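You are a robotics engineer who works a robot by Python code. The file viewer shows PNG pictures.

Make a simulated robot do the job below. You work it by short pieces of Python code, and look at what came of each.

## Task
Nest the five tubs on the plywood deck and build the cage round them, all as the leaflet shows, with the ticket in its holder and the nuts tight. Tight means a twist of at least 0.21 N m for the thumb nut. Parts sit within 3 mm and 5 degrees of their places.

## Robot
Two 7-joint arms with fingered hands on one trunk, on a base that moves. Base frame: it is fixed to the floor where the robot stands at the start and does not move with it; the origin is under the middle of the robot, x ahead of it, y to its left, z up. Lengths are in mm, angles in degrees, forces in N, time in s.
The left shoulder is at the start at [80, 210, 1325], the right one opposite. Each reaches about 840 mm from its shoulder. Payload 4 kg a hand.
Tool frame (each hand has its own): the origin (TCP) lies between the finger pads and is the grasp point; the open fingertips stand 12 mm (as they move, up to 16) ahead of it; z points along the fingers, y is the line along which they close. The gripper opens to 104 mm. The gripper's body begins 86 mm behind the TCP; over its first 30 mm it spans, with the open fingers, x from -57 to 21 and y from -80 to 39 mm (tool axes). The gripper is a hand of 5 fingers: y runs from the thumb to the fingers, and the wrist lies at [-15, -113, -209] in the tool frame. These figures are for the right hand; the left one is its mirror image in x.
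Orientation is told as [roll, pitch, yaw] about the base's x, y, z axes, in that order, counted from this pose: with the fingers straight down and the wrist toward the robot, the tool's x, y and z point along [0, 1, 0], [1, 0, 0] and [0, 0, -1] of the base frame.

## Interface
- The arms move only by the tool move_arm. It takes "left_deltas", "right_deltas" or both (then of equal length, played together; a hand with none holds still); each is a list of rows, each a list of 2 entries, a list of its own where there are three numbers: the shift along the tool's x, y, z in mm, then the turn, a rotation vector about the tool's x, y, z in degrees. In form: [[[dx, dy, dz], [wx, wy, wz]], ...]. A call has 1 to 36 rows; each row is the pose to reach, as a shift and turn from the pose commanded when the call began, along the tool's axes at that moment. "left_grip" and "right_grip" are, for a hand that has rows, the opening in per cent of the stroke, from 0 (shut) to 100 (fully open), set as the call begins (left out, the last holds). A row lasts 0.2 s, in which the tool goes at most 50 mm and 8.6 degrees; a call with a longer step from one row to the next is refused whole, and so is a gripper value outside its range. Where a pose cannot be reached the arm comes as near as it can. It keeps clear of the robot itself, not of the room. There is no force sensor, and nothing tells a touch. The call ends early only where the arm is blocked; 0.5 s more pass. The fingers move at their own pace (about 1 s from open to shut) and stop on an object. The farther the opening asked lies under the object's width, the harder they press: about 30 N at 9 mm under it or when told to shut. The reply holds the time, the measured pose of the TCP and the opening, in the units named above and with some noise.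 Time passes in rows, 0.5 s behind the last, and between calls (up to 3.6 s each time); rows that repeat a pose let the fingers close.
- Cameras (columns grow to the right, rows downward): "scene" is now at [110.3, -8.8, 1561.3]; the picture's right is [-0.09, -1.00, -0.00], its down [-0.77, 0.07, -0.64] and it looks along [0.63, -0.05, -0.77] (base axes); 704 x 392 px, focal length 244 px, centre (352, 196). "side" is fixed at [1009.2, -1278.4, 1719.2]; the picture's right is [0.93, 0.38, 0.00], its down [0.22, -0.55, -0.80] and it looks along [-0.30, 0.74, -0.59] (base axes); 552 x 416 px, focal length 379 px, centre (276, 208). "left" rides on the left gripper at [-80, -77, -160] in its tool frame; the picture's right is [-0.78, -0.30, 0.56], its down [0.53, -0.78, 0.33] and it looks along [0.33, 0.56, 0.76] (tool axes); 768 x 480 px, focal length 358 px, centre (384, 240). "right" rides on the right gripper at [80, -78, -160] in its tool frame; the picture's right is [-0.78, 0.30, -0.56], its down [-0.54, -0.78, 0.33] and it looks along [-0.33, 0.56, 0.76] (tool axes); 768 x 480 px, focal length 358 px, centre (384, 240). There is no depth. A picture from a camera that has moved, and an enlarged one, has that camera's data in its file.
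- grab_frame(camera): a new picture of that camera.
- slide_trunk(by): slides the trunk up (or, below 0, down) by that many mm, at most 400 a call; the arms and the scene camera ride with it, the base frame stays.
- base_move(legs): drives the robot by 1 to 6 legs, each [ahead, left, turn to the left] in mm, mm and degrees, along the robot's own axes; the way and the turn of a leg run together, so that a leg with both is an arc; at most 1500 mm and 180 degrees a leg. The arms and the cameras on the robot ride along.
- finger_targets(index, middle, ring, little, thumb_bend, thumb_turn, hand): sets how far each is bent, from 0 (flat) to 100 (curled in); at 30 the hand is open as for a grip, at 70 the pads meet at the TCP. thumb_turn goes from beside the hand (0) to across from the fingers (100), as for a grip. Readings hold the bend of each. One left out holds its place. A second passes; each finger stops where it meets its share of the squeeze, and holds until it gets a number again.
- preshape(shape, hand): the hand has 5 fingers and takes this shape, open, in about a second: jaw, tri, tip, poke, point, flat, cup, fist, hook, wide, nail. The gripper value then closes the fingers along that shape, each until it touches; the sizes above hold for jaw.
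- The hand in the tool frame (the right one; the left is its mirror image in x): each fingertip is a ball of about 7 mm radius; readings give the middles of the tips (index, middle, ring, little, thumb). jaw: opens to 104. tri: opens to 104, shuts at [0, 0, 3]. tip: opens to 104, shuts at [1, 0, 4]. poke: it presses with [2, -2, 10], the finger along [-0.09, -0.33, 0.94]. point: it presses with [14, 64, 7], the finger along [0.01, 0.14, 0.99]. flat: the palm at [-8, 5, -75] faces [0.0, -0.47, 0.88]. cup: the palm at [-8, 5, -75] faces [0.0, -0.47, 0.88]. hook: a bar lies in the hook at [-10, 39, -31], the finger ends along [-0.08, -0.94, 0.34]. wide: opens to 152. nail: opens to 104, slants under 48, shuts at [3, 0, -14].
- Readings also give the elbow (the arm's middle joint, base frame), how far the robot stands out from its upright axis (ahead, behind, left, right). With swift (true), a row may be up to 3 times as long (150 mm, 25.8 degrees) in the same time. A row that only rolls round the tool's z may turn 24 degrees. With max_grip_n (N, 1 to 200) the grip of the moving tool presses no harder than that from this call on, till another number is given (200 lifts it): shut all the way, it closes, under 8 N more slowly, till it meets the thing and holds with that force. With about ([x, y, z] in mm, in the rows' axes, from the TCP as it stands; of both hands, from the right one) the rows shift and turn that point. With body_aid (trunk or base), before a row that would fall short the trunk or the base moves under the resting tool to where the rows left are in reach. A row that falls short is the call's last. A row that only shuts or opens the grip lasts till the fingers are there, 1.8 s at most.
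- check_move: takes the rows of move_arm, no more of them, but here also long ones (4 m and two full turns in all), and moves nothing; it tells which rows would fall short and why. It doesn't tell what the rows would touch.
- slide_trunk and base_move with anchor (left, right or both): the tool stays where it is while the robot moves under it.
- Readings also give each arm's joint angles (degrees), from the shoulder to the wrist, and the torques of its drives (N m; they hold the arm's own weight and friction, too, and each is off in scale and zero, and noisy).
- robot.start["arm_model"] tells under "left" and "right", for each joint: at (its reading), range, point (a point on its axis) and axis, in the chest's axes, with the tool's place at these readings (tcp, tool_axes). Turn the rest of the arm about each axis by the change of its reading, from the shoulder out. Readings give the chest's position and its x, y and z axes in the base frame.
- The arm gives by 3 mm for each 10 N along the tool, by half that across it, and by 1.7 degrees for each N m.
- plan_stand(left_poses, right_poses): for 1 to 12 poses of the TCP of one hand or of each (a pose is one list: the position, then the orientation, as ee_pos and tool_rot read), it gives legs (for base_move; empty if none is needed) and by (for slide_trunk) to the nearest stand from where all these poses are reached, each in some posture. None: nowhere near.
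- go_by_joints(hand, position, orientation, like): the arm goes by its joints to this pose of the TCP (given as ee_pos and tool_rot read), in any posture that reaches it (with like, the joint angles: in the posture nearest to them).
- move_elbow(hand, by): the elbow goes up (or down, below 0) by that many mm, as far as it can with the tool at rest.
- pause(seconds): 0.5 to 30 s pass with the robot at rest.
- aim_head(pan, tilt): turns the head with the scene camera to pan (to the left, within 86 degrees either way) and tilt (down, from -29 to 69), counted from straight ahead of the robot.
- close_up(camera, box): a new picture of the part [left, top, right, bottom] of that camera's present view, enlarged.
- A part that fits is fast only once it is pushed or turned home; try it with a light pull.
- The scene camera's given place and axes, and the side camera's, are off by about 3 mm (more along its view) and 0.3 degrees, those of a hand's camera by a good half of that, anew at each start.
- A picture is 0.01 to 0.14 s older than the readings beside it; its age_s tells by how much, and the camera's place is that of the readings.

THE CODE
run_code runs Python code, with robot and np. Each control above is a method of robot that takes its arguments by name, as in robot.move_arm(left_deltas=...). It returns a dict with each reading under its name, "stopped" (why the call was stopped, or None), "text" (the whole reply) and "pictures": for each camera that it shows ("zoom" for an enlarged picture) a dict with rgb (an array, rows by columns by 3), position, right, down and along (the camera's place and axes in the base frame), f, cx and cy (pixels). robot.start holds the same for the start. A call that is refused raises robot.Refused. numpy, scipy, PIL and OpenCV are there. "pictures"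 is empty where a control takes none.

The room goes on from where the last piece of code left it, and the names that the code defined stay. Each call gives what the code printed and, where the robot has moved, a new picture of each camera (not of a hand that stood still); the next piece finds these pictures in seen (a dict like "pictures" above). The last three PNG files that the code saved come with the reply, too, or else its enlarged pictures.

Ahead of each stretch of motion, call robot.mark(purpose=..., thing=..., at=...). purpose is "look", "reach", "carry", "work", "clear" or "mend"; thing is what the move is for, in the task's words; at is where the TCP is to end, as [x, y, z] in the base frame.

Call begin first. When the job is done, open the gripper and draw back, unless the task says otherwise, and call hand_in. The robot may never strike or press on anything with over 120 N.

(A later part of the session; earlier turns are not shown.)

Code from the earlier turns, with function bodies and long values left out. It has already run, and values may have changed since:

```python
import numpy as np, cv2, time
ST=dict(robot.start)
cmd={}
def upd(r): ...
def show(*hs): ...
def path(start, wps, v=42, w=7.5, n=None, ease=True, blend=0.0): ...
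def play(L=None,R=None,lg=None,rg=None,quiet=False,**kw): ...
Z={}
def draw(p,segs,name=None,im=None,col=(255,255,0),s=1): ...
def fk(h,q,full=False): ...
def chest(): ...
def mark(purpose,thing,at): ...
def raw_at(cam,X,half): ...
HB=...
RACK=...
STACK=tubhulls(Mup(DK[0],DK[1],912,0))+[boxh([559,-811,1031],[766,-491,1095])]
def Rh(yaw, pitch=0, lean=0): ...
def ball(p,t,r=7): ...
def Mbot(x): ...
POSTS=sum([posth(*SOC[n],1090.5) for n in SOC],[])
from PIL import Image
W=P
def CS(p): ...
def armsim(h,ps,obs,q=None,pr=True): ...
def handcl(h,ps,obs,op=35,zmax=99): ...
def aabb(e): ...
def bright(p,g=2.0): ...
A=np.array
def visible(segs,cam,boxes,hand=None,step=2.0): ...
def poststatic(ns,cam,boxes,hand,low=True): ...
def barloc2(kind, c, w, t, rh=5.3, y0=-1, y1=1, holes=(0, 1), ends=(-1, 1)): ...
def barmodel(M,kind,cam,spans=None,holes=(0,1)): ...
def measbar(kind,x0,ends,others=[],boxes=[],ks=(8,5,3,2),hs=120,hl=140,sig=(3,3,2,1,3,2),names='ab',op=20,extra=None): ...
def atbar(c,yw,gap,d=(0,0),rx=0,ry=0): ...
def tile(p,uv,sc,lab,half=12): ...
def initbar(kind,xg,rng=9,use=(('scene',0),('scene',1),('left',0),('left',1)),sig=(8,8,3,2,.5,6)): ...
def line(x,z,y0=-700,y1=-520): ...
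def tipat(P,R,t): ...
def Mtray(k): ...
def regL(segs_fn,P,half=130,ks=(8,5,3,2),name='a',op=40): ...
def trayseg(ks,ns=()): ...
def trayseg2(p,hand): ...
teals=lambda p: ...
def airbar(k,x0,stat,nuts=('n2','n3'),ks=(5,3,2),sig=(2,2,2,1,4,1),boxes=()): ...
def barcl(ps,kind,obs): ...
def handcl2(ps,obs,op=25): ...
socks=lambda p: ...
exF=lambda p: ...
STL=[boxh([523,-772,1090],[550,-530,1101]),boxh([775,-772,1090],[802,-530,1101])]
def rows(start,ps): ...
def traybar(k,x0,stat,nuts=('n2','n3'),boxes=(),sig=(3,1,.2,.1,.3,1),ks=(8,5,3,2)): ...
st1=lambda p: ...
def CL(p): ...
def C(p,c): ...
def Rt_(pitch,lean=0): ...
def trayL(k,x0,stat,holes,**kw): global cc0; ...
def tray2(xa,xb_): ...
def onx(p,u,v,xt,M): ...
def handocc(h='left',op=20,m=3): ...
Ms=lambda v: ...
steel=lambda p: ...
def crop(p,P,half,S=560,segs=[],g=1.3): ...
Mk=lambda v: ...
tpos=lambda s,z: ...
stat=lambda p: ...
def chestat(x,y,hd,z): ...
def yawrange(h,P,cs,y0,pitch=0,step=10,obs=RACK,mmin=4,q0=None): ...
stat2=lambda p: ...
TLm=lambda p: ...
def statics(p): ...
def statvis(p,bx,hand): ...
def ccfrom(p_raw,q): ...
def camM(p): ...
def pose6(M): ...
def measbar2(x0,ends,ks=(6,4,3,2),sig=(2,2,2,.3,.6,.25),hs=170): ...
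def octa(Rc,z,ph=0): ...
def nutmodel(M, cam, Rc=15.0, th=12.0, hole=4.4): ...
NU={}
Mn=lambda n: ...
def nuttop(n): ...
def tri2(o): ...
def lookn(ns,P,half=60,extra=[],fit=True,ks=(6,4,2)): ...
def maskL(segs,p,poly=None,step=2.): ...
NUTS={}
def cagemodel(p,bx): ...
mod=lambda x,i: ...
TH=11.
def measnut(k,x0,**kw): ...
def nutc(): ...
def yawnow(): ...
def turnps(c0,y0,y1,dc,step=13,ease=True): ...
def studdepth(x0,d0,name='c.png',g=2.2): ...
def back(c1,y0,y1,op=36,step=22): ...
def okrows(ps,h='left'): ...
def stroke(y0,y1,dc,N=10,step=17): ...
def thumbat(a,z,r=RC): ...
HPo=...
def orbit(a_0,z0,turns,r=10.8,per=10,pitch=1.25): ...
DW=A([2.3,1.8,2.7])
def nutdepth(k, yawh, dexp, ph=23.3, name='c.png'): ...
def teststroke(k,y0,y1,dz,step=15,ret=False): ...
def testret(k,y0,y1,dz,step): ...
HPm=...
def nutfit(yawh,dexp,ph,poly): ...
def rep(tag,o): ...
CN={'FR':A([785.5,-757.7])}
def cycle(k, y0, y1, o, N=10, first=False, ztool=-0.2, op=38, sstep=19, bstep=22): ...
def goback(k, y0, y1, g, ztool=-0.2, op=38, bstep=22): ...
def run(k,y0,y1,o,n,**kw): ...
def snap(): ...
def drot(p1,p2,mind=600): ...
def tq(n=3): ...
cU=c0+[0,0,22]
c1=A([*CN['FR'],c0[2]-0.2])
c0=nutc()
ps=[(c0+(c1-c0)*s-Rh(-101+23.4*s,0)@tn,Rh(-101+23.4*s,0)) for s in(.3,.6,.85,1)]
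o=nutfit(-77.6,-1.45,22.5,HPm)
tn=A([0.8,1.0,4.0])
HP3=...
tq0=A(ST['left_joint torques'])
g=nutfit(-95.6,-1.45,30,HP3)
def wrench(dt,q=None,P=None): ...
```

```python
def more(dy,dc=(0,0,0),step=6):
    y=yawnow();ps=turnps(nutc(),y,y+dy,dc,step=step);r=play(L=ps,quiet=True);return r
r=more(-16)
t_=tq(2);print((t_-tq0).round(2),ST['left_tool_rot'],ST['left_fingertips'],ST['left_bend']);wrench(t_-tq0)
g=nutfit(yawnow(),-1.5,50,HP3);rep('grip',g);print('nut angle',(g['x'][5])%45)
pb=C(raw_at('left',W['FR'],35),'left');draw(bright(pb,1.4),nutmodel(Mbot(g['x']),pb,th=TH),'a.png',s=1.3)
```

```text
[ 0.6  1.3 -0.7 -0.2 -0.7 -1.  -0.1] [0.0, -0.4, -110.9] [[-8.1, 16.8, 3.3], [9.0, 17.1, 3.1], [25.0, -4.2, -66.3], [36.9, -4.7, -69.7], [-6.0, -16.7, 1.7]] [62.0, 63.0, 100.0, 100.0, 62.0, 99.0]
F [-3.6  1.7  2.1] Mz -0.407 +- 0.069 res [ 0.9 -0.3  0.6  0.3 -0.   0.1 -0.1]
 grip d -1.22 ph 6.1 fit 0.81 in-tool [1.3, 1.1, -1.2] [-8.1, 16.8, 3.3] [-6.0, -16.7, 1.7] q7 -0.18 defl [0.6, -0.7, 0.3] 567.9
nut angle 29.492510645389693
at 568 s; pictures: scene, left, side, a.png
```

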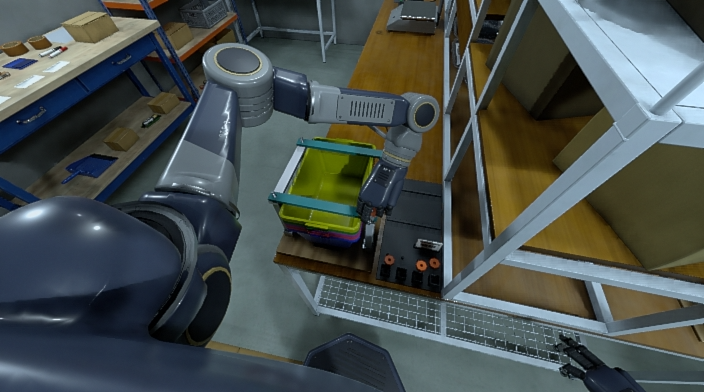

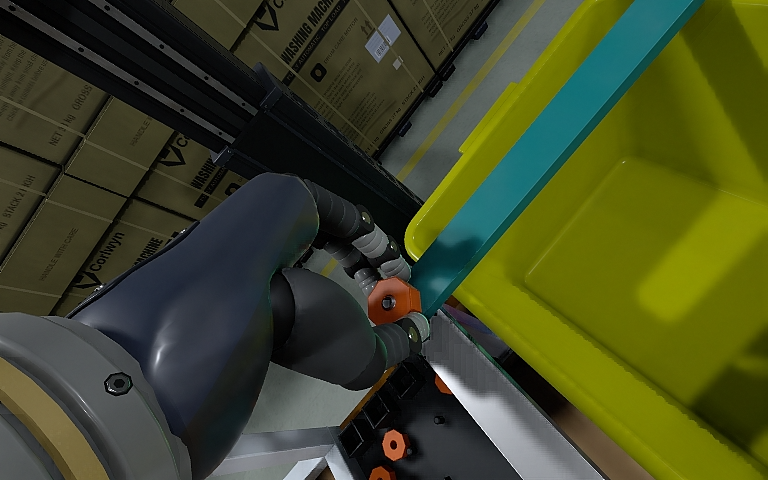

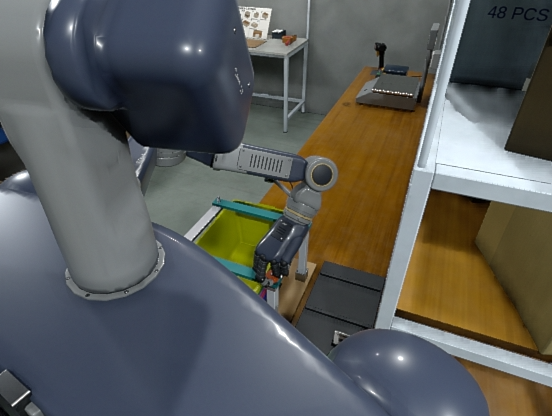

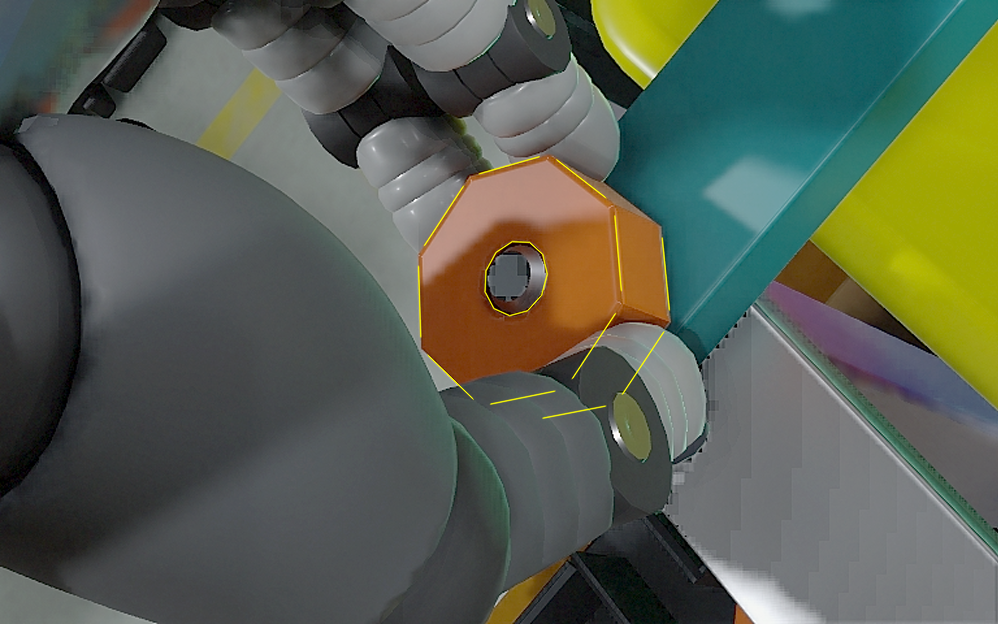

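```python
import inspect
from PIL import Image
for c in ['scene','side','left']:
    r=robot.grab_frame(camera=c);Image.fromarray(r['pictures'][c]['rgb']).save(c+'.png')
upd(r);show('left');print(ST.keys());print(yawnow(),nutc(),tn,DW,CN,NUTS)
```

```text
left pos [784.9, -758.1, 1122.7] rot [0.0, -0.4, -110.9] w 19.0 | cmd [ 784.3 -757.4 1122.4] [   0.     0.  -111.6] q [16.6, 94.9, -106.1, 73.4, 125.0, -102.7, -136.6] elbow [552.0, -773.4, 1410.9]
dict_keys(['stopped', 'text', 'time', 'left_ee_pos', 'left_tool_rot', 'left_grip_width', 'left_shape', 'left_bend', 'left_fingertips', 'left_joint angles', 'left_joint torques', 'left_elbow', 'right_ee_pos', 'right_tool_rot', 'right_grip_width', 'right_shape', 'right_bend', 'right_fingertips', 'right_joint angles', 'right_joint torques', 'right_elbow', 'trunk travel left (down, up)', 'robot x, y, heading', 'stands out', 'chest position', 'chest axes', 'head pan, tilt', 'pictures', 'arm_model', "left joints allow a turn about the tool's z of", "right joints allow a turn about the tool's z of", 'taken'])
-111.6 [ 784.7 -758.6 1118.4] [0.8 1.  4. ] [2.3 1.8 2.7] {'FR': array([ 785.5, -757.7])} {}
at 568 s; pictures: scene.png, side.png, left.png
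```

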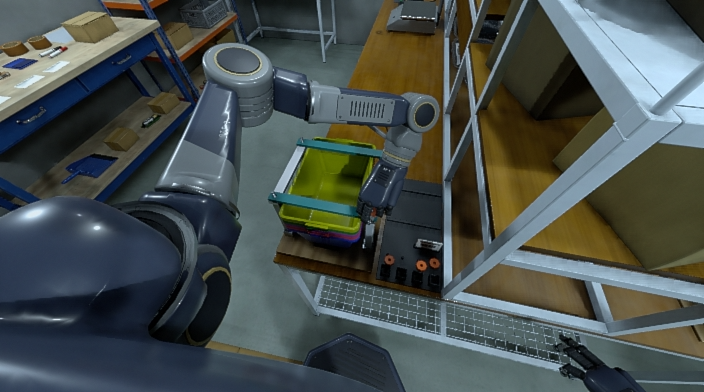

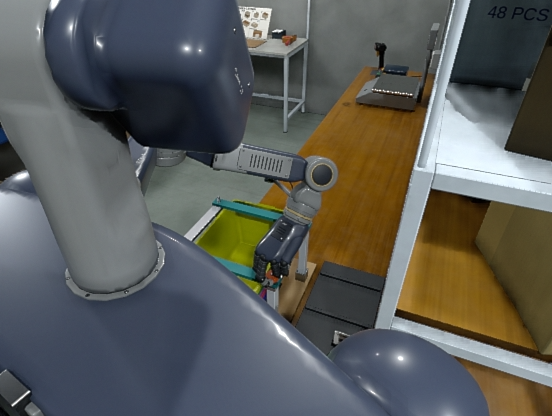

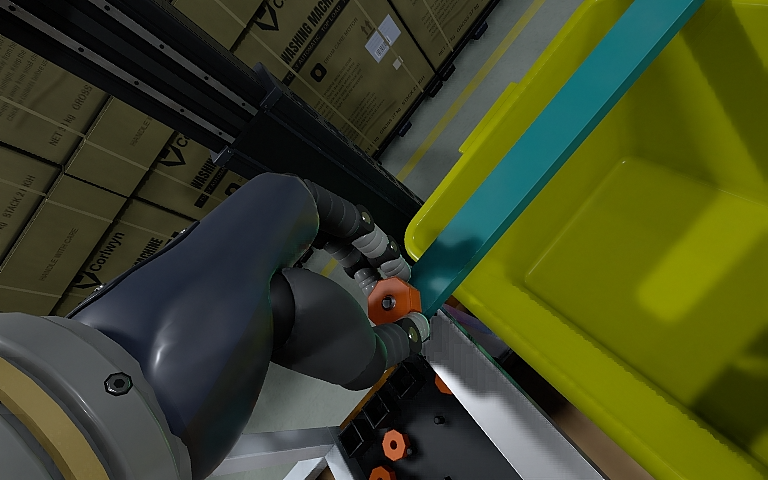

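```python
def avg(n=12):
    o=[];
    for i in range(n):
        r=upd(robot.grab_frame(camera='left'));o.append(np.r_[r['left_joint torques'],r['left_tool_rot'],r['left_ee_pos'],r['left_joint angles'],r['time']])
    return A(o)
a1=avg(10);np.set_printoptions(linewidth=200,suppress=True);print(a1[:4]);print(a1.mean(0).round(2));print(a1.std(0).round(3))
print(ST['left_fingertips'],ST['left_bend'])
```

```text
Traceback (most recent call last):
  File "code337", line 7, in <module>
    a1=avg(10);np.set_printoptions(linewidth=200,suppress=True);print(a1[:4]);print(a1.mean(0).round(2));print(a1.std(0).round(3))
  File "code337", line 5, in avg
    r=upd(robot.grab_frame(camera='left'));o.append(np.r_[r['left_joint torques'],r['left_tool_rot'],r['left_ee_pos'],r['left_joint angles'],r['time']])
                                                          ~^^^^^^^^^^^^^^^^^^^^^^
KeyError: 'left_joint torques'
at 568 s; pictures: none, as the robot has not moved
```

```python
np.set_printoptions(linewidth=200,suppress=True)
t1=A(ST['left_joint torques']);q1=A(ST['left_joint angles']);r1=A(ST['left_tool_rot']);s1=snap()
g1=nutfit(yawnow(),-1.4,5,HP3);rep('held',g1);print('abs angle',g1['x'][5]%45)
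mark('clear','thumb nut',cmd['left'][0])
r=play(L=[cmd['left']]*2,lg=45,quiet=True)
t2=A(ST['left_joint torques']);s2=snap();r2=A(ST['left_tool_rot'])
print(t1,t2,r1,r2,q1-A(ST['left_joint angles']));wrench(t1-t2);print(drot(s2,s1))
g2=nutfit(yawnow(),-1.4,g1['ph'],HPo);rep('open',g2);print('abs angle',g2['x'][5]%45)
Image.fromarray(np.hstack([g1['im'],g2['im']])).save('a.png')
```

```text
held d -1.24 ph 6.1 fit 0.81 in-tool [1.3, 1.1, -1.2] [-8.1, 16.8, 3.3] [-6.0, -16.7, 1.7] q7 -0.18 defl [0.6, -0.7, 0.3] 567.9
abs angle 29.526642612941927
[-0.2 14.3  3.1  0.4 -0.1 -1.4 -0.2] [-0.8 13.2  3.3 -0.1  0.4 -0.8  0. ] [   0.    -0.4 -110.9] [  -0.1   -0.3 -111.5] [ 0.2 -0.1  0.1  0.   0.2  0.2  0.4]
F [-2.   1.   1.8] Mz -0.380 +- 0.069 res [-0.4 -0.6 -0.  -1.4  0.3 -0.4 -0.2]
(array([-0.1, -0.1,  0.6, -0.3, -1.1, -1.3]), 378)
 open d -1.28 ph 5.2 fit 0.49 in-tool [2.1, 2.2, -1.4] [-9.2, 30.0, 4.0] [-0.5, -30.6, 2.9] q7 0.01 defl [1.3, -0.3, -0.4] 569.6
abs angle 28.590397279571803
at 570 s; pictures: scene, left, side, a.png
```

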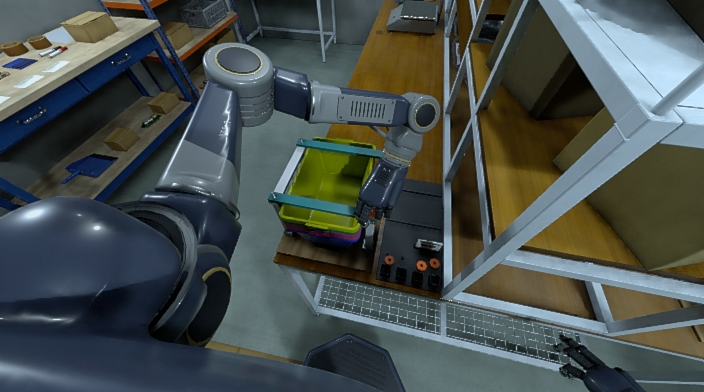

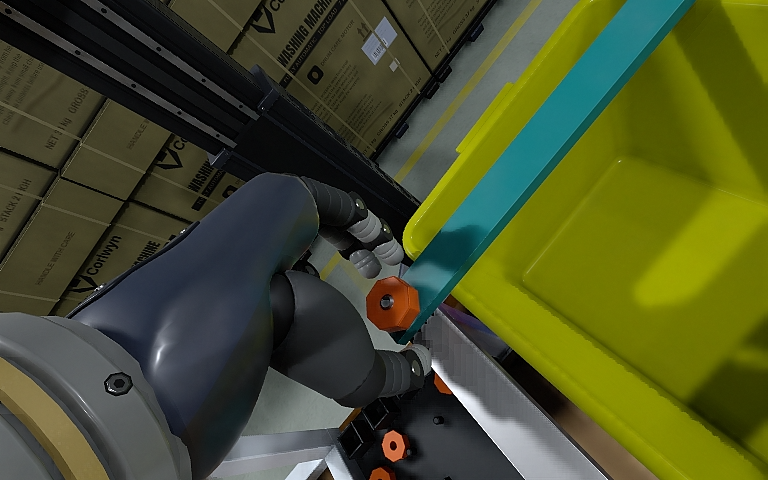

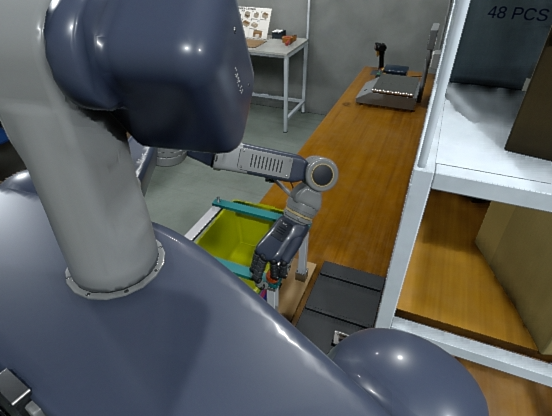

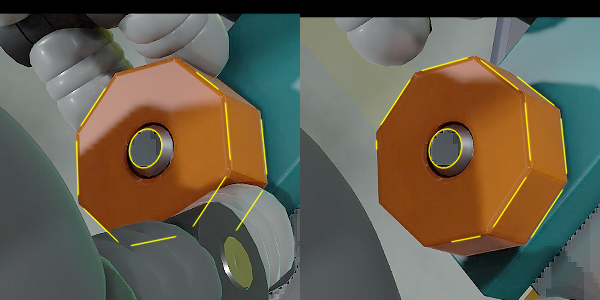

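```python
NUTS['FR']=1125.5
print(ST['left_fingertips'],ST['left_bend'],ST['left_grip_width'])
print([j['range'] for j in robot.start['arm_model']['left']['joints']] if 'joints' in robot.start['arm_model']['left'] else robot.start['arm_model']['left'])
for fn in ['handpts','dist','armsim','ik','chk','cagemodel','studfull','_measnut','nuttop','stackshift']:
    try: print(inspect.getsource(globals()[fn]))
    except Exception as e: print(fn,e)
print(RACK,POSTS,STL,STACK)
print({k:np.round(v,1).tolist() for k,v in W.items()},NU)
```

```text
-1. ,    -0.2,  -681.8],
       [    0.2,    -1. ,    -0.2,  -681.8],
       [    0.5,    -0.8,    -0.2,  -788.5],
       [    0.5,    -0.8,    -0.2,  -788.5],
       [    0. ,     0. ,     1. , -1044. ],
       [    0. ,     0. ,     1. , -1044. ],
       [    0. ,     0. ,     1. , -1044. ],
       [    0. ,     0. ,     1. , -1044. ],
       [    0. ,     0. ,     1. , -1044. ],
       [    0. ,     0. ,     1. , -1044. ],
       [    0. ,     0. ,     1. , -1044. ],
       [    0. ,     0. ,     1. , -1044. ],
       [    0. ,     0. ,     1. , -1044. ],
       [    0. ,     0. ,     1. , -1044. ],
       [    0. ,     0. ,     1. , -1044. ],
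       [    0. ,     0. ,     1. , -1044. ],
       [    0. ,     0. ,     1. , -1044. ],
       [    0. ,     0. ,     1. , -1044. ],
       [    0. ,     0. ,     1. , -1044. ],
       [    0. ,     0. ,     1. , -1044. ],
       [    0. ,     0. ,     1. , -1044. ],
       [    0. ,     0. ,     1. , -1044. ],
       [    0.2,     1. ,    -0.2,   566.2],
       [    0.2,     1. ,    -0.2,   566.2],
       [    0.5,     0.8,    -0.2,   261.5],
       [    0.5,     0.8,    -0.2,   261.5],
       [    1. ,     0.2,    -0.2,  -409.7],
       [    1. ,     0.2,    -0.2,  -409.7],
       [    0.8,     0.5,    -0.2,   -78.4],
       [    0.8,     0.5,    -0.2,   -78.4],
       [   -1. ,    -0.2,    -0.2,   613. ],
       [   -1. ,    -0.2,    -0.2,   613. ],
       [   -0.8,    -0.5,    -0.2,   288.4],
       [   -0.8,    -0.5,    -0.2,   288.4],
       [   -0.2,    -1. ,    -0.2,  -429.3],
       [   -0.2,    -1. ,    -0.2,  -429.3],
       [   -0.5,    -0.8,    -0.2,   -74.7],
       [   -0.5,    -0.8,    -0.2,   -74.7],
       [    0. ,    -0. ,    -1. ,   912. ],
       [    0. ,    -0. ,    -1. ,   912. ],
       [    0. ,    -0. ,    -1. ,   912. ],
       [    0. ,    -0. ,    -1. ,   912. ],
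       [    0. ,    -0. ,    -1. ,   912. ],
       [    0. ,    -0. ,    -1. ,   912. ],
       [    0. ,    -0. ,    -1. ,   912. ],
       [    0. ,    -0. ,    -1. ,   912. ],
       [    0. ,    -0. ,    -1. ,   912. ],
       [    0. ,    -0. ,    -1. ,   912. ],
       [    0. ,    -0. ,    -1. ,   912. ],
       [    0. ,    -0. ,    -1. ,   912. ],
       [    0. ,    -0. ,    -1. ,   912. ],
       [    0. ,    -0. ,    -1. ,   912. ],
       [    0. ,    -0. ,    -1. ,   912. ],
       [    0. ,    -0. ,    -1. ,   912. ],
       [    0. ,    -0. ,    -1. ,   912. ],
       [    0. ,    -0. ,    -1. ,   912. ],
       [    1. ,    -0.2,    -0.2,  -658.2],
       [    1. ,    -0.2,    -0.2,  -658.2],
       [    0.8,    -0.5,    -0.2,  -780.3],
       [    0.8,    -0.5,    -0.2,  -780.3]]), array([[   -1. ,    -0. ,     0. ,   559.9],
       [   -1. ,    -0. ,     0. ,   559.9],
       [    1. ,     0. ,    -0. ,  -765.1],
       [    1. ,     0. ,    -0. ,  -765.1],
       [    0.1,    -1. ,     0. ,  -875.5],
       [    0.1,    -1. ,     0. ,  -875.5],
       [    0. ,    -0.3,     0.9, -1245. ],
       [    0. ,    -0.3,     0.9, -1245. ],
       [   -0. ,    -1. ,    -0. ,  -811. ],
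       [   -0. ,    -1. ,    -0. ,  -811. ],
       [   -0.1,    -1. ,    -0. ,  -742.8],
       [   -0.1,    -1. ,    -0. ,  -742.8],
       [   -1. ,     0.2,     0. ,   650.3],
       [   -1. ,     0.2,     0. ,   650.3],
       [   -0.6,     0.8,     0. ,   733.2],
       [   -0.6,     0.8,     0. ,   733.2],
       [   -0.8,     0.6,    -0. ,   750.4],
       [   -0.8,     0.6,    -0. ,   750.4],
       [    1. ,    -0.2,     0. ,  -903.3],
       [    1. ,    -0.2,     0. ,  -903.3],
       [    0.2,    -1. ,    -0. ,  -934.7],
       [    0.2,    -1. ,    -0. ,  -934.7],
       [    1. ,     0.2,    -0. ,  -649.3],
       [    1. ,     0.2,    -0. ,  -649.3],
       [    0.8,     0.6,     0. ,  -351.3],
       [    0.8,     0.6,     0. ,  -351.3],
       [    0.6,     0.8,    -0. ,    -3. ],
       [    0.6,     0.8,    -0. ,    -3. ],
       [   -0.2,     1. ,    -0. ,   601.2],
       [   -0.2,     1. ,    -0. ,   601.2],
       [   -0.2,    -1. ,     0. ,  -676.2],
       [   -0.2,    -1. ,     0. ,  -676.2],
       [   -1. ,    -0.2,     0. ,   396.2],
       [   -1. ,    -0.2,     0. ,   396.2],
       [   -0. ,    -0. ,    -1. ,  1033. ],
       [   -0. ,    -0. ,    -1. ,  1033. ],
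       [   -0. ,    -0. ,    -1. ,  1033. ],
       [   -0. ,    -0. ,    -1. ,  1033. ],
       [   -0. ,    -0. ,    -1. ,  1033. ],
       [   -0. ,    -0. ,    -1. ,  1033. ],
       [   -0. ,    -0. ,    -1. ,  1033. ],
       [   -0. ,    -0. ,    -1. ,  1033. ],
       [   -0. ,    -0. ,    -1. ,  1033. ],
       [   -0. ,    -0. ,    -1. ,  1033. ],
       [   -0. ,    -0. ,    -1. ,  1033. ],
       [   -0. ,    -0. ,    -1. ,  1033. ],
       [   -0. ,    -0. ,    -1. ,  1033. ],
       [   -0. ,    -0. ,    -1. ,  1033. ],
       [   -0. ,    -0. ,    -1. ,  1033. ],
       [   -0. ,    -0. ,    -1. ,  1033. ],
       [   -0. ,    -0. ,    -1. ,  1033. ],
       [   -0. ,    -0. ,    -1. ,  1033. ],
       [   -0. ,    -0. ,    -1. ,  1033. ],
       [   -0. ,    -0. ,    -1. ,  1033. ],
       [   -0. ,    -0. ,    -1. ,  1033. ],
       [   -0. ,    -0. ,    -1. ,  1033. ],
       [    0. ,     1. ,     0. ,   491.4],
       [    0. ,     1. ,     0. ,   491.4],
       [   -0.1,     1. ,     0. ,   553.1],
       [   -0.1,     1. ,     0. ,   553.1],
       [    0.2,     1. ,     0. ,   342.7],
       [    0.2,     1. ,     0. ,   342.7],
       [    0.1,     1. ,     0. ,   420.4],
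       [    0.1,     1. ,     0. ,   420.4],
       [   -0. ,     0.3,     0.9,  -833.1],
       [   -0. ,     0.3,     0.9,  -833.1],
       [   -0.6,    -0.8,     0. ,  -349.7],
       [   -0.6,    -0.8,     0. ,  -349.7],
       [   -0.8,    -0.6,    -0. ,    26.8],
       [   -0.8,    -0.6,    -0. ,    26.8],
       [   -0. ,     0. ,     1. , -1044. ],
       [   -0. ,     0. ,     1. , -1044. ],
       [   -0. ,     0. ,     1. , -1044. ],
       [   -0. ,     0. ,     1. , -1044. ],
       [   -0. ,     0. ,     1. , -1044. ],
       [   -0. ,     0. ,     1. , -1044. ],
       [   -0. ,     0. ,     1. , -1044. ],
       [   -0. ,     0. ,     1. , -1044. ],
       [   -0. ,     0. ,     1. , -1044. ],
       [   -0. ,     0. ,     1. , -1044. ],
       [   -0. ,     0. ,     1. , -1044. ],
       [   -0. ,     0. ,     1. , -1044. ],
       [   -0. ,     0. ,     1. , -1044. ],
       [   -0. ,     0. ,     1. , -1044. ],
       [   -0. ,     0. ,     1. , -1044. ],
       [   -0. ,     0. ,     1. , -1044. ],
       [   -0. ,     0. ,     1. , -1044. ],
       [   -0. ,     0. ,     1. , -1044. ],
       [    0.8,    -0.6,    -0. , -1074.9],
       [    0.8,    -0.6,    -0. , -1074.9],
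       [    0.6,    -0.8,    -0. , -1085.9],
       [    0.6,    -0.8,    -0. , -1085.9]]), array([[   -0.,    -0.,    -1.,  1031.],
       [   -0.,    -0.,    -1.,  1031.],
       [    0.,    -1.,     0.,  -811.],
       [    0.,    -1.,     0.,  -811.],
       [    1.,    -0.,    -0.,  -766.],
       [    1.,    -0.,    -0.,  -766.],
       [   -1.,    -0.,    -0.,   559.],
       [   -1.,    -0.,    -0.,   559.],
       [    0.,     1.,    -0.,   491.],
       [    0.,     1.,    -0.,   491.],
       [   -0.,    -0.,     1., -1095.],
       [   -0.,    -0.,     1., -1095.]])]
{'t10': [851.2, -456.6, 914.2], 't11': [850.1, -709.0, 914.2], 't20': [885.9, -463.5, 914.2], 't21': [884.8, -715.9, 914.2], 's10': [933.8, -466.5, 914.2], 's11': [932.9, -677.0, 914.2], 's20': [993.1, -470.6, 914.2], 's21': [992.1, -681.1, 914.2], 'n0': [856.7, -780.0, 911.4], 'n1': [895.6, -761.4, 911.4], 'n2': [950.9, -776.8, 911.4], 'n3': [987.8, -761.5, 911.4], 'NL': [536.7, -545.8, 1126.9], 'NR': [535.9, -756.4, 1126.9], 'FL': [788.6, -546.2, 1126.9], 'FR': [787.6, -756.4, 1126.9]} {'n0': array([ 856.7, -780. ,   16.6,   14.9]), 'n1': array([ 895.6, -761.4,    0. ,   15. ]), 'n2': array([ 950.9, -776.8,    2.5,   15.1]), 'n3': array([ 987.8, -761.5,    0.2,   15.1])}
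at 570 s; pictures: none, as the robot has not moved
```

```python
p=CS(raw_at('scene',[850,-775,905],60));
ex=sum([nuttop(n) for n in ['n0']],[])+[A([[x,-800,z],[x,-740,z]]) for x,z in((820,897),(830,897))]
draw(bright(p,1.8),ex,'a.png',s=1.6)
p2=C(raw_at('left',[860,-775,905],70),'left');draw(bright(p2,1.8),ex,'b.png',s=1.6)
print([k for k in Z.keys()][-60:])
```

```text
['s_all', 's_blue', 's_red', 's_green', 'd_blue', 'd_green', 'l_all', 'r_all', 'l_green', 's_deck', 'd_deck', 'r_deck', 's_deck2', 's_tray2', 'r_blue', 's_end', 's_g2', 'd_g2', 'l_g2', 'r_g2', 'y_scene', 'y_side', 'r_tray1', 'l_tray1', 'r_tray2', 'r_tray3', 'sP', 'cP', 'cD', 'l_tray2', 'l_tray2z', 'r_end', 'l_tray3', 'l_tray3z', 'k_side', 'k_scene', 'k_right', 'k_left', 'f_side', 'f_scene', 'f_side2', 'f_side_b', 'f_scene_b', 'sT', 'sR', 'cR', 'sP2', 'cP2', 'rP2', 'm_r', 'm_s', 'm_c', 'm_s2', 'beam1']
at 570 s; pictures: a.png, b.png
```

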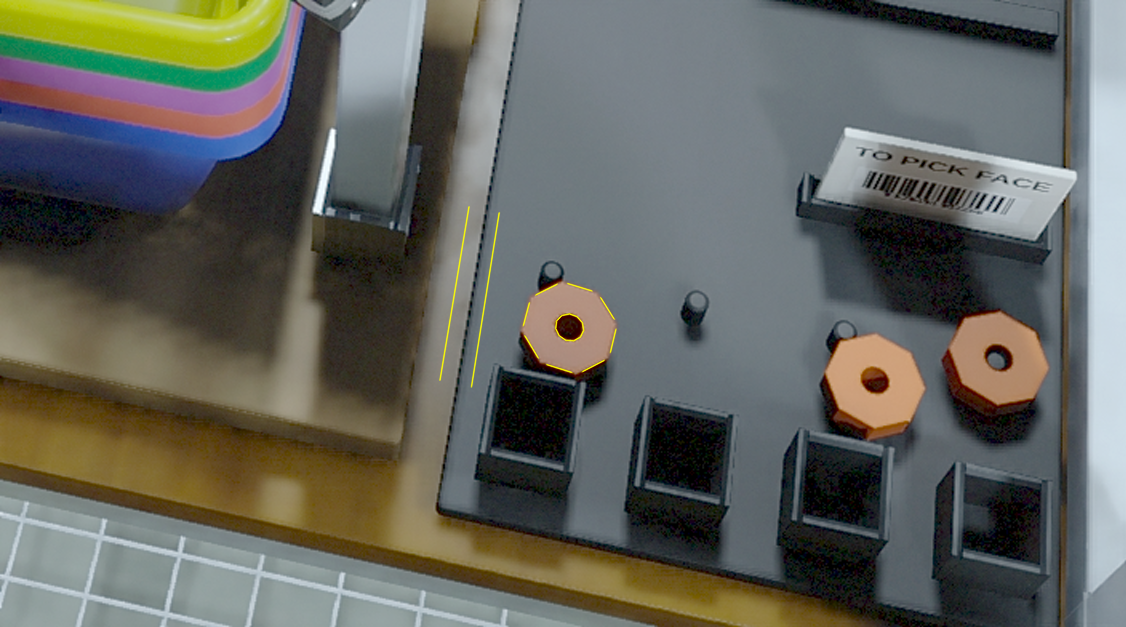

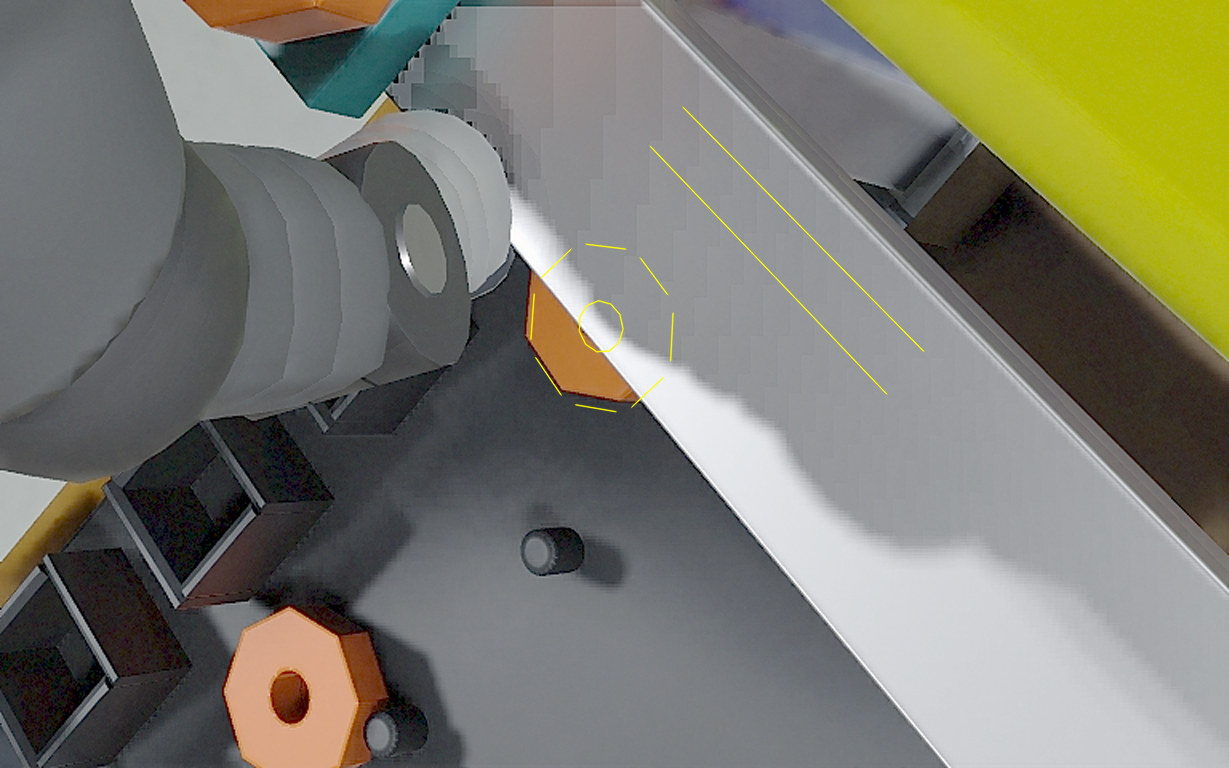

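```python
print(HB); print([ (aabb(e)[0].round().tolist(),aabb(e)[1].round().tolist()) if aabb(e) is not None else None for e in RACK+POSTS+STL])
t3=A([-0.3,0.3,4.])
def reachps(yend=172,zend=945):
    c=nutc();y=yawnow();ps=[]
    for dz,dy in((9,6),(22,14),(30,22)):
        R=Rh(y+dy,0);ps.append((c+[0,0,dz]-R@tn,R))
    c2=c+[0,0,30];p0=ps[-1][0]
    for yy in np.linspace(y+22,95,10)[1:]: ps.append((p0,Rh(yy,0)))
    tgt=A([*W['n0'][:2],zend])-DW
    wp=[(A([835,-770,1148.]),Rh(108,0)),(A([852,-780,1090.]),Rh(124,0)),(A([852,-781.8,1000.]),Rh(150,0)),(tgt-Rh(yend,0)@t3,Rh(yend,0))]
    return ps+path(ps[-1],wp,v=40,w=8)
ps=reachps();print(len(ps),okrows(ps));q=armsim('left',ps,RACK)
print(handcl('left',ps,RACK,op=42));print(handcl('left',ps,POSTS+STL+STACK,op=42))
pe=(ps[-1][0]-[0,0,36.6],ps[-1][1]);armsim('left',[pe]*3,RACK,q=q);print(handcl('left',[pe],RACK,op=42),handcl('left',[pe],POSTS+STL+STACK,op=42))
```

```text
[([-15, 20, -88], 18), ([-45, 15, -82], 13), ([-45, -15, -105], 16), ([-15, -55, -135], 34), ([-15, -80, -168], 40), ([-15, -113, -209], 48), ([80, -78, -160], 26), ([-43, 57, -19], 8), ([-46, 40, -50], 9), ([0, -60, 2], 9)]
[([1014.0, -852.0, 700.0], [1042.0, -824.0, 1900.0]), ([1014.0, -437.0, 700.0], [1042.0, -407.0, 1900.0]), ([1014.0, -852.0, 1171.0], [1500.0, 600.0, 1216.0]), ([1014.0, -852.0, 1460.0], [1500.0, 600.0, 1490.0]), ([1014.0, -852.0, 850.0], [1500.0, 600.0, 914.0]), ([526.0, -556.0, 891.0], [546.0, -536.0, 1090.0]), ([532.0, -550.0, 1090.0], [540.0, -542.0, 1128.0]), ([526.0, -766.0, 891.0], [546.0, -746.0, 1090.0]), ([532.0, -760.0, 1090.0], [540.0, -752.0, 1128.0]), ([779.0, -556.0, 891.0], [799.0, -536.0, 1090.0]), ([785.0, -550.0, 1090.0], [793.0, -542.0, 1128.0]), ([779.0, -766.0, 891.0], [799.0, -746.0, 1090.0]), ([785.0, -760.0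, 1090.0], [793.0, -752.0, 1128.0]), ([523.0, -772.0, 1090.0], [550.0, -530.0, 1101.0]), ([775.0, -772.0, 1090.0], [802.0, -530.0, 1101.0])]
23 True
[(10, 170), (9, 176), (11, 187), (18, 225), (27, 260), (37, 288), (42, 305), (33, 300), (26, 284), (21, 260), (19, 226), (14, 187), (13, 160), (11, 115), (11, 91), (11, 69), (11, 53), (11, 39), (11, 27), (7, 17), (3, 9), (1, 2), (1, 1)] [  -7.   62.  -97.   67.   59. -109.  171.] elbow [ 676. -800. 1237.] wrist [ 967. -811. 1158.]
[169, 175, 173, 167, 167, 170, 176, 179, 182, 183, 146, 115, 92, 54, 39, 31, 24, 22, 24, 17, 8, 2, 1]
[18, 22, 27, 26, 26, 25, 25, 26, 26, 26, 27, 27, 22, 16, 6, 4, -1, -4, 6, 6, 8, 11, 11]
[(4, 2), (5, 2), (6, 2)] [  -8.   54.  -90.   61.   48. -108.  166.] elbow [ 676. -824. 1200.] wrist [ 967. -811. 1122.]
[1] [11]
at 570 s; pictures: scene, side
```

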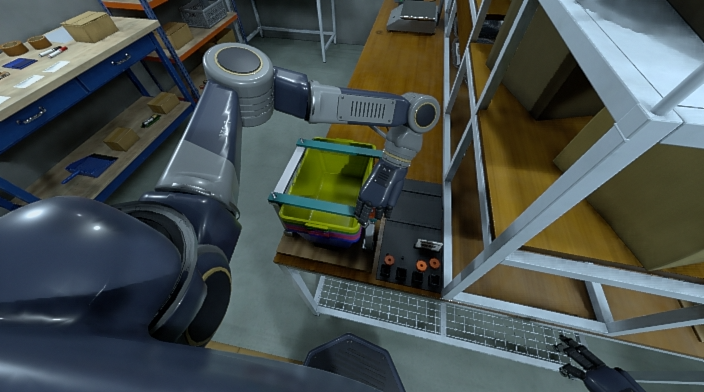

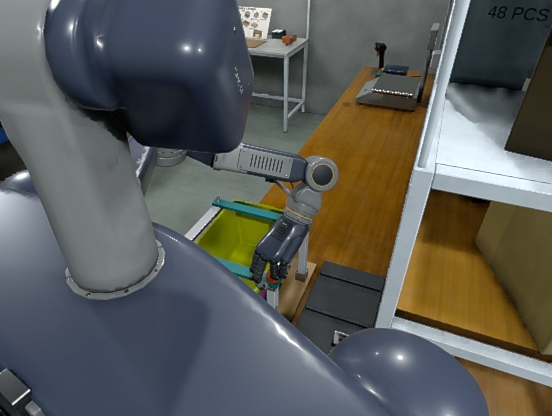

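```python
c,Rc=chest();Pt,Rt,pts,ax=fk('left',A(ST['left_joint angles']),True);pts=pts@Rc.T+c+DW;ax=ax@Rc.T
print(pts.round(),ax.round(2))
Pw=pts[5];a6=ax[5];u=np.cross(a6,[0,0,1.]);u/=np.linalg.norm(u);v=np.cross(a6,u)
cs=[A([Pw+a6*s+r*(np.cos(t)*u+np.sin(t)*v) for t in np.linspace(0,2*np.pi,40)]) for s,r in((-32,32),(32,32))]
p=CS(raw_at('scene',Pw,90));draw(bright(p,1.5),cs+[ball(p,Pw,45)] if 'r' in ball.__code__.co_varnames else cs,'a.png',s=1.3)
p=raw_at('side',Pw,90);draw(bright(p,1.5),cs+[ball(p,Pw,45)],'b.png',s=1.3)
```

```text
[[  624. -1056.  1453.]
 [  623. -1057.  1383.]
 [  613.  -968.  1391.]
 [  570.  -762.  1413.]
 [  662.  -741.  1386.]
 [  841.  -658.  1334.]
 [  825.  -697.  1278.]] [[ 0.   0.   1. ]
 [ 1.   0.1 -0. ]
 [ 0.1 -1.  -0.1]
 [-0.3  0.  -0.9]
 [-0.9 -0.4  0.2]
 [ 0.5 -0.8  0.4]
 [ 0.2  0.6  0.8]]
at 570 s; pictures: a.png, b.png
```

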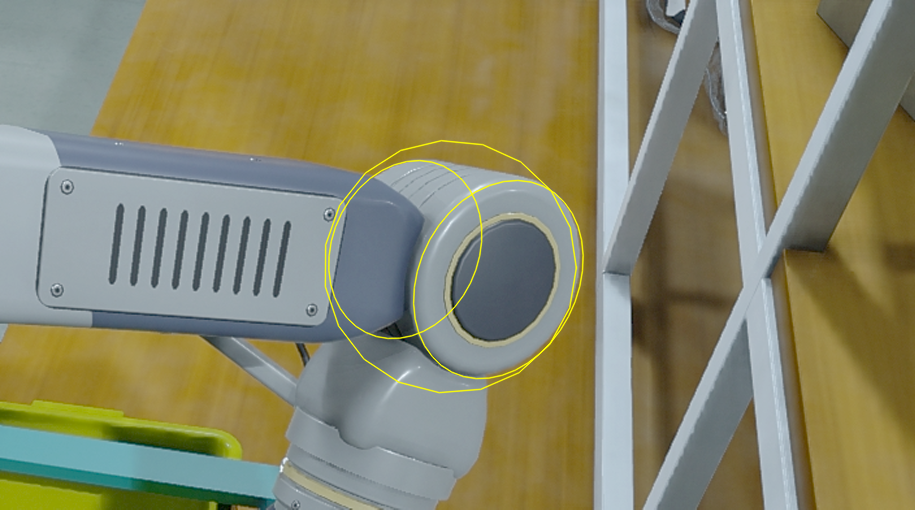

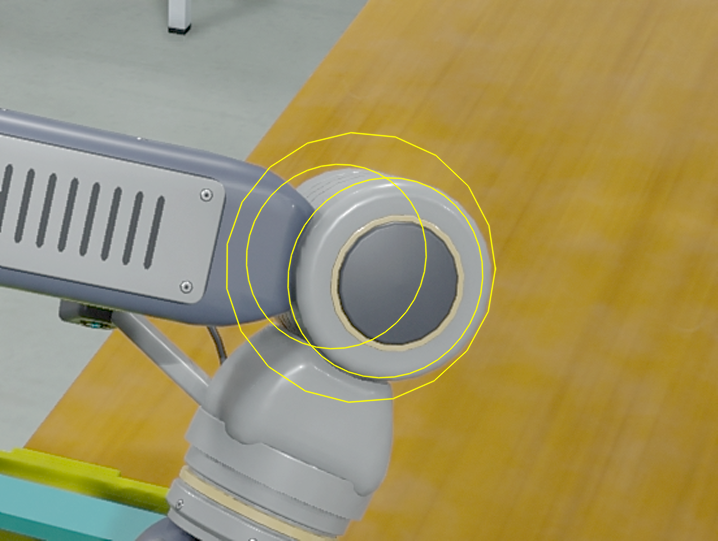

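```python
from scipy.spatial import ConvexHull
def boxo(a,b): return ConvexHull(A([[x,y,z] for x in(a[0],b[0]) for y in(a[1],b[1]) for z in(a[2],b[2])],float)).equations
def nutobs(): return [boxo([W[k][0]-15,W[k][1]-15,1110],[W[k][0]+15,W[k][1]+15,1127]) for k in NUTS]
TEAL=[boxo([520,y-13,1100],[804,y+13,1111]) for y in(-546,-756.4)]
def CAGE(): return POSTS+STL+STACK+TEAL+nutobs()
def reachps(yend=172,zend=945):
    c=nutc();y=yawnow();ps=[]
    for dz,dy in((9,6),(22,14),(30,22)):
        R=Rh(y+dy,0);ps.append((c+[0,0,dz]-R@tn,R))
    p0=ps[-1][0]
    for yy in np.linspace(y+22,80,9)[1:]: ps.append((p0,Rh(yy,0)))
    tgt=A([*W['n0'][:2],zend])-DW
    wp=[(A([850,-770,1148.]),Rh(96,0)),(A([878,-778,1110.]),Rh(110,0)),(A([874,-782,1050.]),Rh(128,0)),(A([858,-782,985.]),Rh(152,0)),(tgt-Rh(yend,0)@t3,Rh(yend,0))]
    return ps+path(ps[-1],wp,v=40,w=8.2)
ps=reachps();ok=okrows(ps);print(len(ps),ok);q=armsim('left',ps,RACK);armsim('left',ps,CAGE())
print(handcl('left',ps,RACK,op=42,zmax=99));cl=handcl('left',ps,CAGE(),op=42);print(cl)
if ok and min(cl[3:])>=6:
    mark('reach','thumb nut',A([*W['n0'][:2],908.4])-DW+[0,0,4]);r=play(L=ps,lg=42)
    tp=lookn(['n0','n2','n3'],[860,-775,915],half=70)
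```

```text
24 True
[(10, 170), (9, 176), (11, 187), (19, 226), (28, 262), (38, 290), (41, 305), (32, 298), (24, 280), (20, 252), (20, 216), (20, 188), (15, 143), (13, 106), (12, 77), (12, 59), (12, 46), (11, 34), (11, 24), (10, 17), (8, 12), (4, 6), (1, 2), (1, 1)] [  -7.   61.  -97.   67.   59. -109.  171.] elbow [ 676. -800. 1237.] wrist [ 967. -811. 1158.]
[(10, 189), (9, 202), (11, 196), (19, 183), (28, 177), (38, 177), (41, 180), (32, 190), (24, 197), (20, 192), (20, 174), (20, 178), (15, 192), (13, 207), (12, 194), (12, 177), (12, 158), (11, 139), (11, 121), (10, 103), (8, 84), (4, 69), (1, 54), (1, 43)] [  -7.   61.  -97.   67.   59. -109.  171.] elbow [ 676. -800. 1237.] wrist [ 967. -811. 1158.]
[169, 175, 173, 167, 167, 171, 176, 179, 183, 174, 137, 111, 68, 36, 13, 5, 4, 2, 7, 15, 11, 5, 1, 1]
[4, 13, 21, 19, 19, 19, 20, 19, 19, 19, 21, 19, 17, 21, 17, 17, 15, 16, 15, 13, 11, 11, 12, 11]
left pos [855.6, -782.9, 945.8] rot [0.2, -0.1, 172.1] w 44.0 | cmd [ 854.7 -782.1  946.3] [  0.   0. 172.] q [-7.2, 64.5, -102.4, 67.1, 65.2, -105.9, 173.0] elbow [669.4, -800.2, 1256.1]
n [4] of [43] med px 0.35 cam [[0.63, -1.74, 0.09, 0.04, 0.01, -0.01]]
true tcp - cmd [1.7 1.9 1.4]
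index [ 829.5 -767.1  943.6] thumb [ 885.9 -783.8  944.4] mid [ 857.7 -775.5  944. ]
at 576 s; pictures: scene, left, side, b.png, a.png
```

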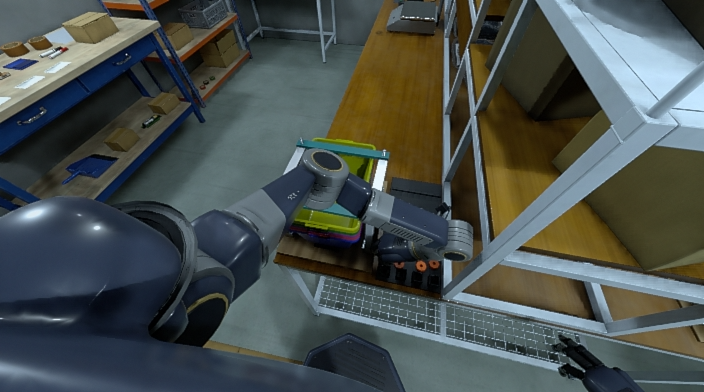

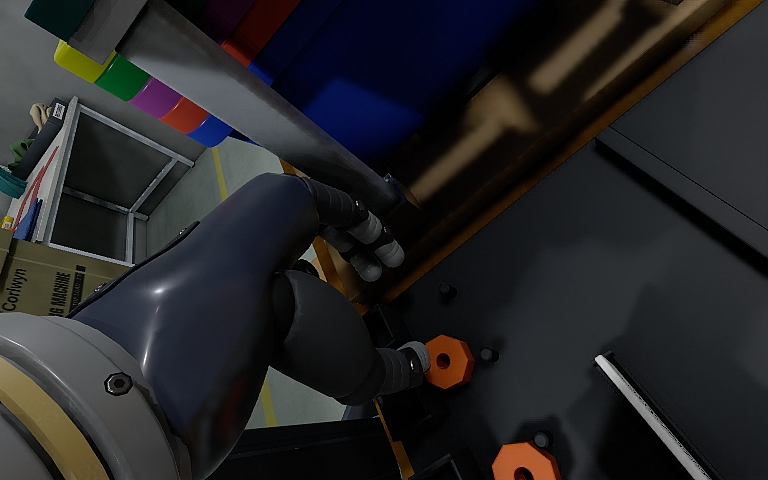

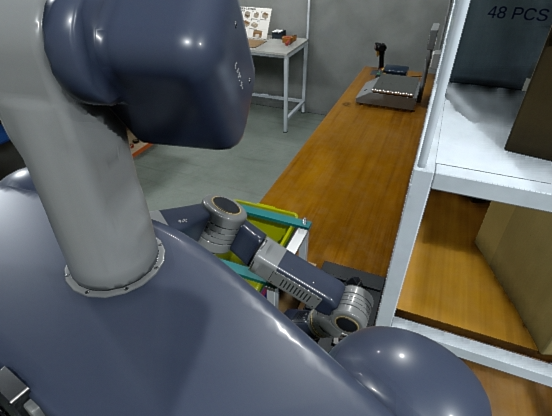

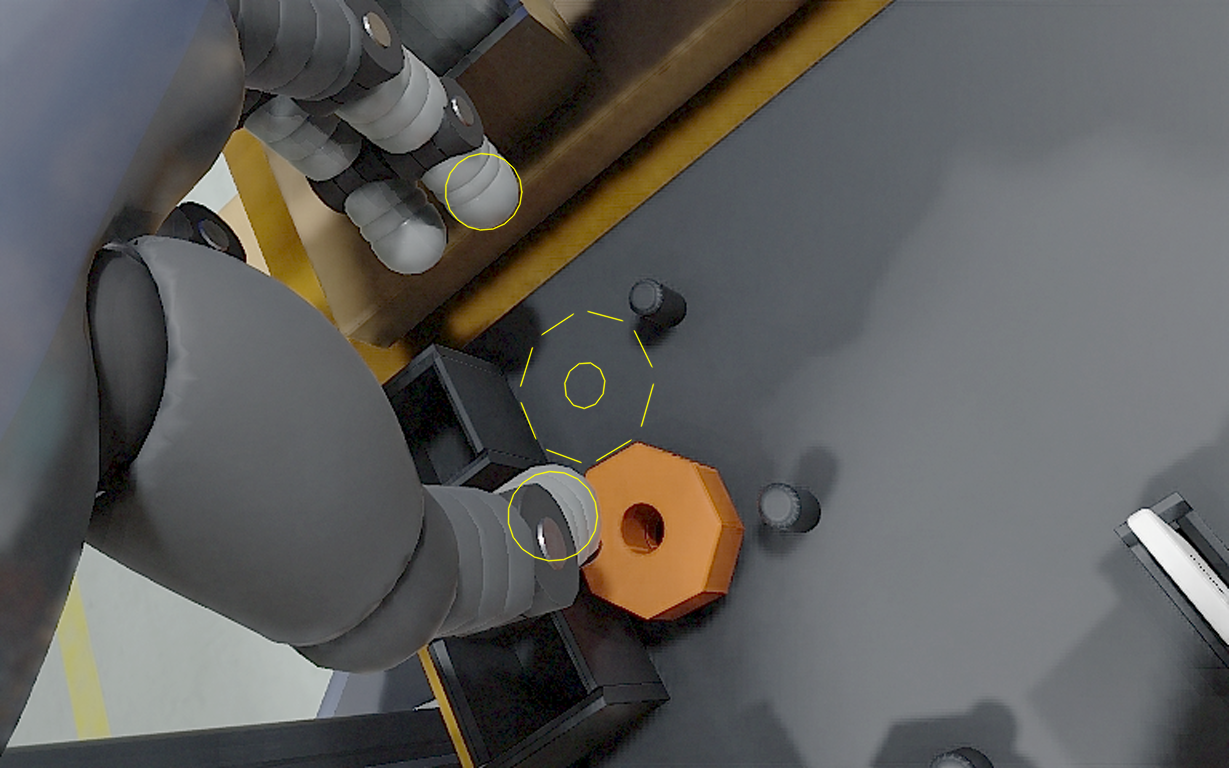

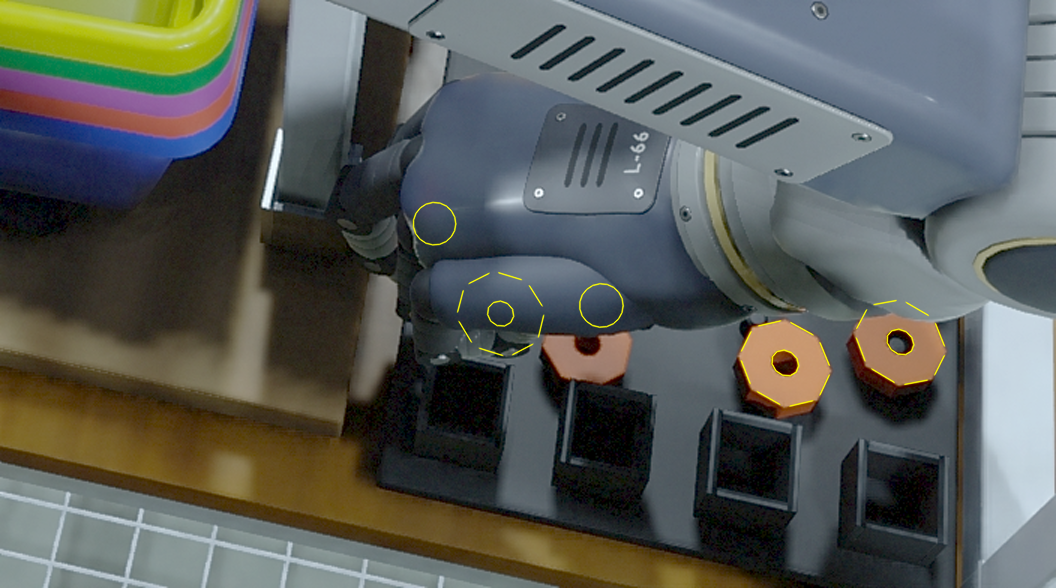

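```python
pb=C(raw_at('left',[886,-780,911],30),'left');pa=CS(raw_at('scene',[886,-780,911],40))
draw(bright(pb,1.6),[],'b.png',s=1.3);draw(bright(pa,1.6),[],'a.png',s=1.3)
print(r['text'][:1200])
```

```text
time: 575.6
left_ee_pos: [855.6, -782.9, 945.8]
left_tool_rot: [0.2, -0.1, 172.1]
left_grip_width: 44.0
left_shape: tri
left_bend: [53.0, 53.0, 95.0, 96.0, 53.0, 100.0]
left_fingertips: [[-9.3, 28.4, 4.1], [7.9, 29.1, 3.5], [25.1, -7.1, -55.4], [35.8, -8.1, -62.2], [-0.5, -29.7, 3.2]]
left_joint angles: [-7.2, 64.5, -102.4, 67.1, 65.2, -105.9, 173.0]
left_joint torques: [-0.94, 11.89, 2.79, 2.1, -0.2, -0.91, -0.02]
left_elbow: [669.4, -800.2, 1256.1]
right_ee_pos: [1280.4, -995.3, 949.0]
right_tool_rot: [-9.5, 0.3, 120.6]
right_grip_width: 46.0
right_shape: fingers
right_bend: [52.0, 22.0, 10.0, 100.0, 51.0, 97.0]
right_fingertips: [[7.0, 30.2, 4.2], [-10.9, 73.1, 2.2], [-30.1, 85.6, -13.2], [-35.6, -8.7, -67.4], [5.6, -31.5, 2.7]]
right_joint angles: [108.8, 91.0, -144.1, 98.9, 160.9, -19.3, -124.1]
right_joint torques: [0.77, 8.67, 5.07, 2.1, 0.4, -0.33, 0.0]
right_elbow: [1278.5, -1293.2, 1400.6]
left joints allow a turn about the tool's z of: [360.0, -10.0]
trunk travel left (down, up): [-756.0, 84.0]
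robot x, y, heading: [800.3, -1183.5, 80.2]
stands out: [433.0, 270.0, 270.0, 567.0]
chest position: [817.6, -1170.6, 1382.4]
chest axes: [[0.1704, 0.9853, -0.0108], [-0.9853, 0.1
at 576 s; pictures: b.png, a.png
```

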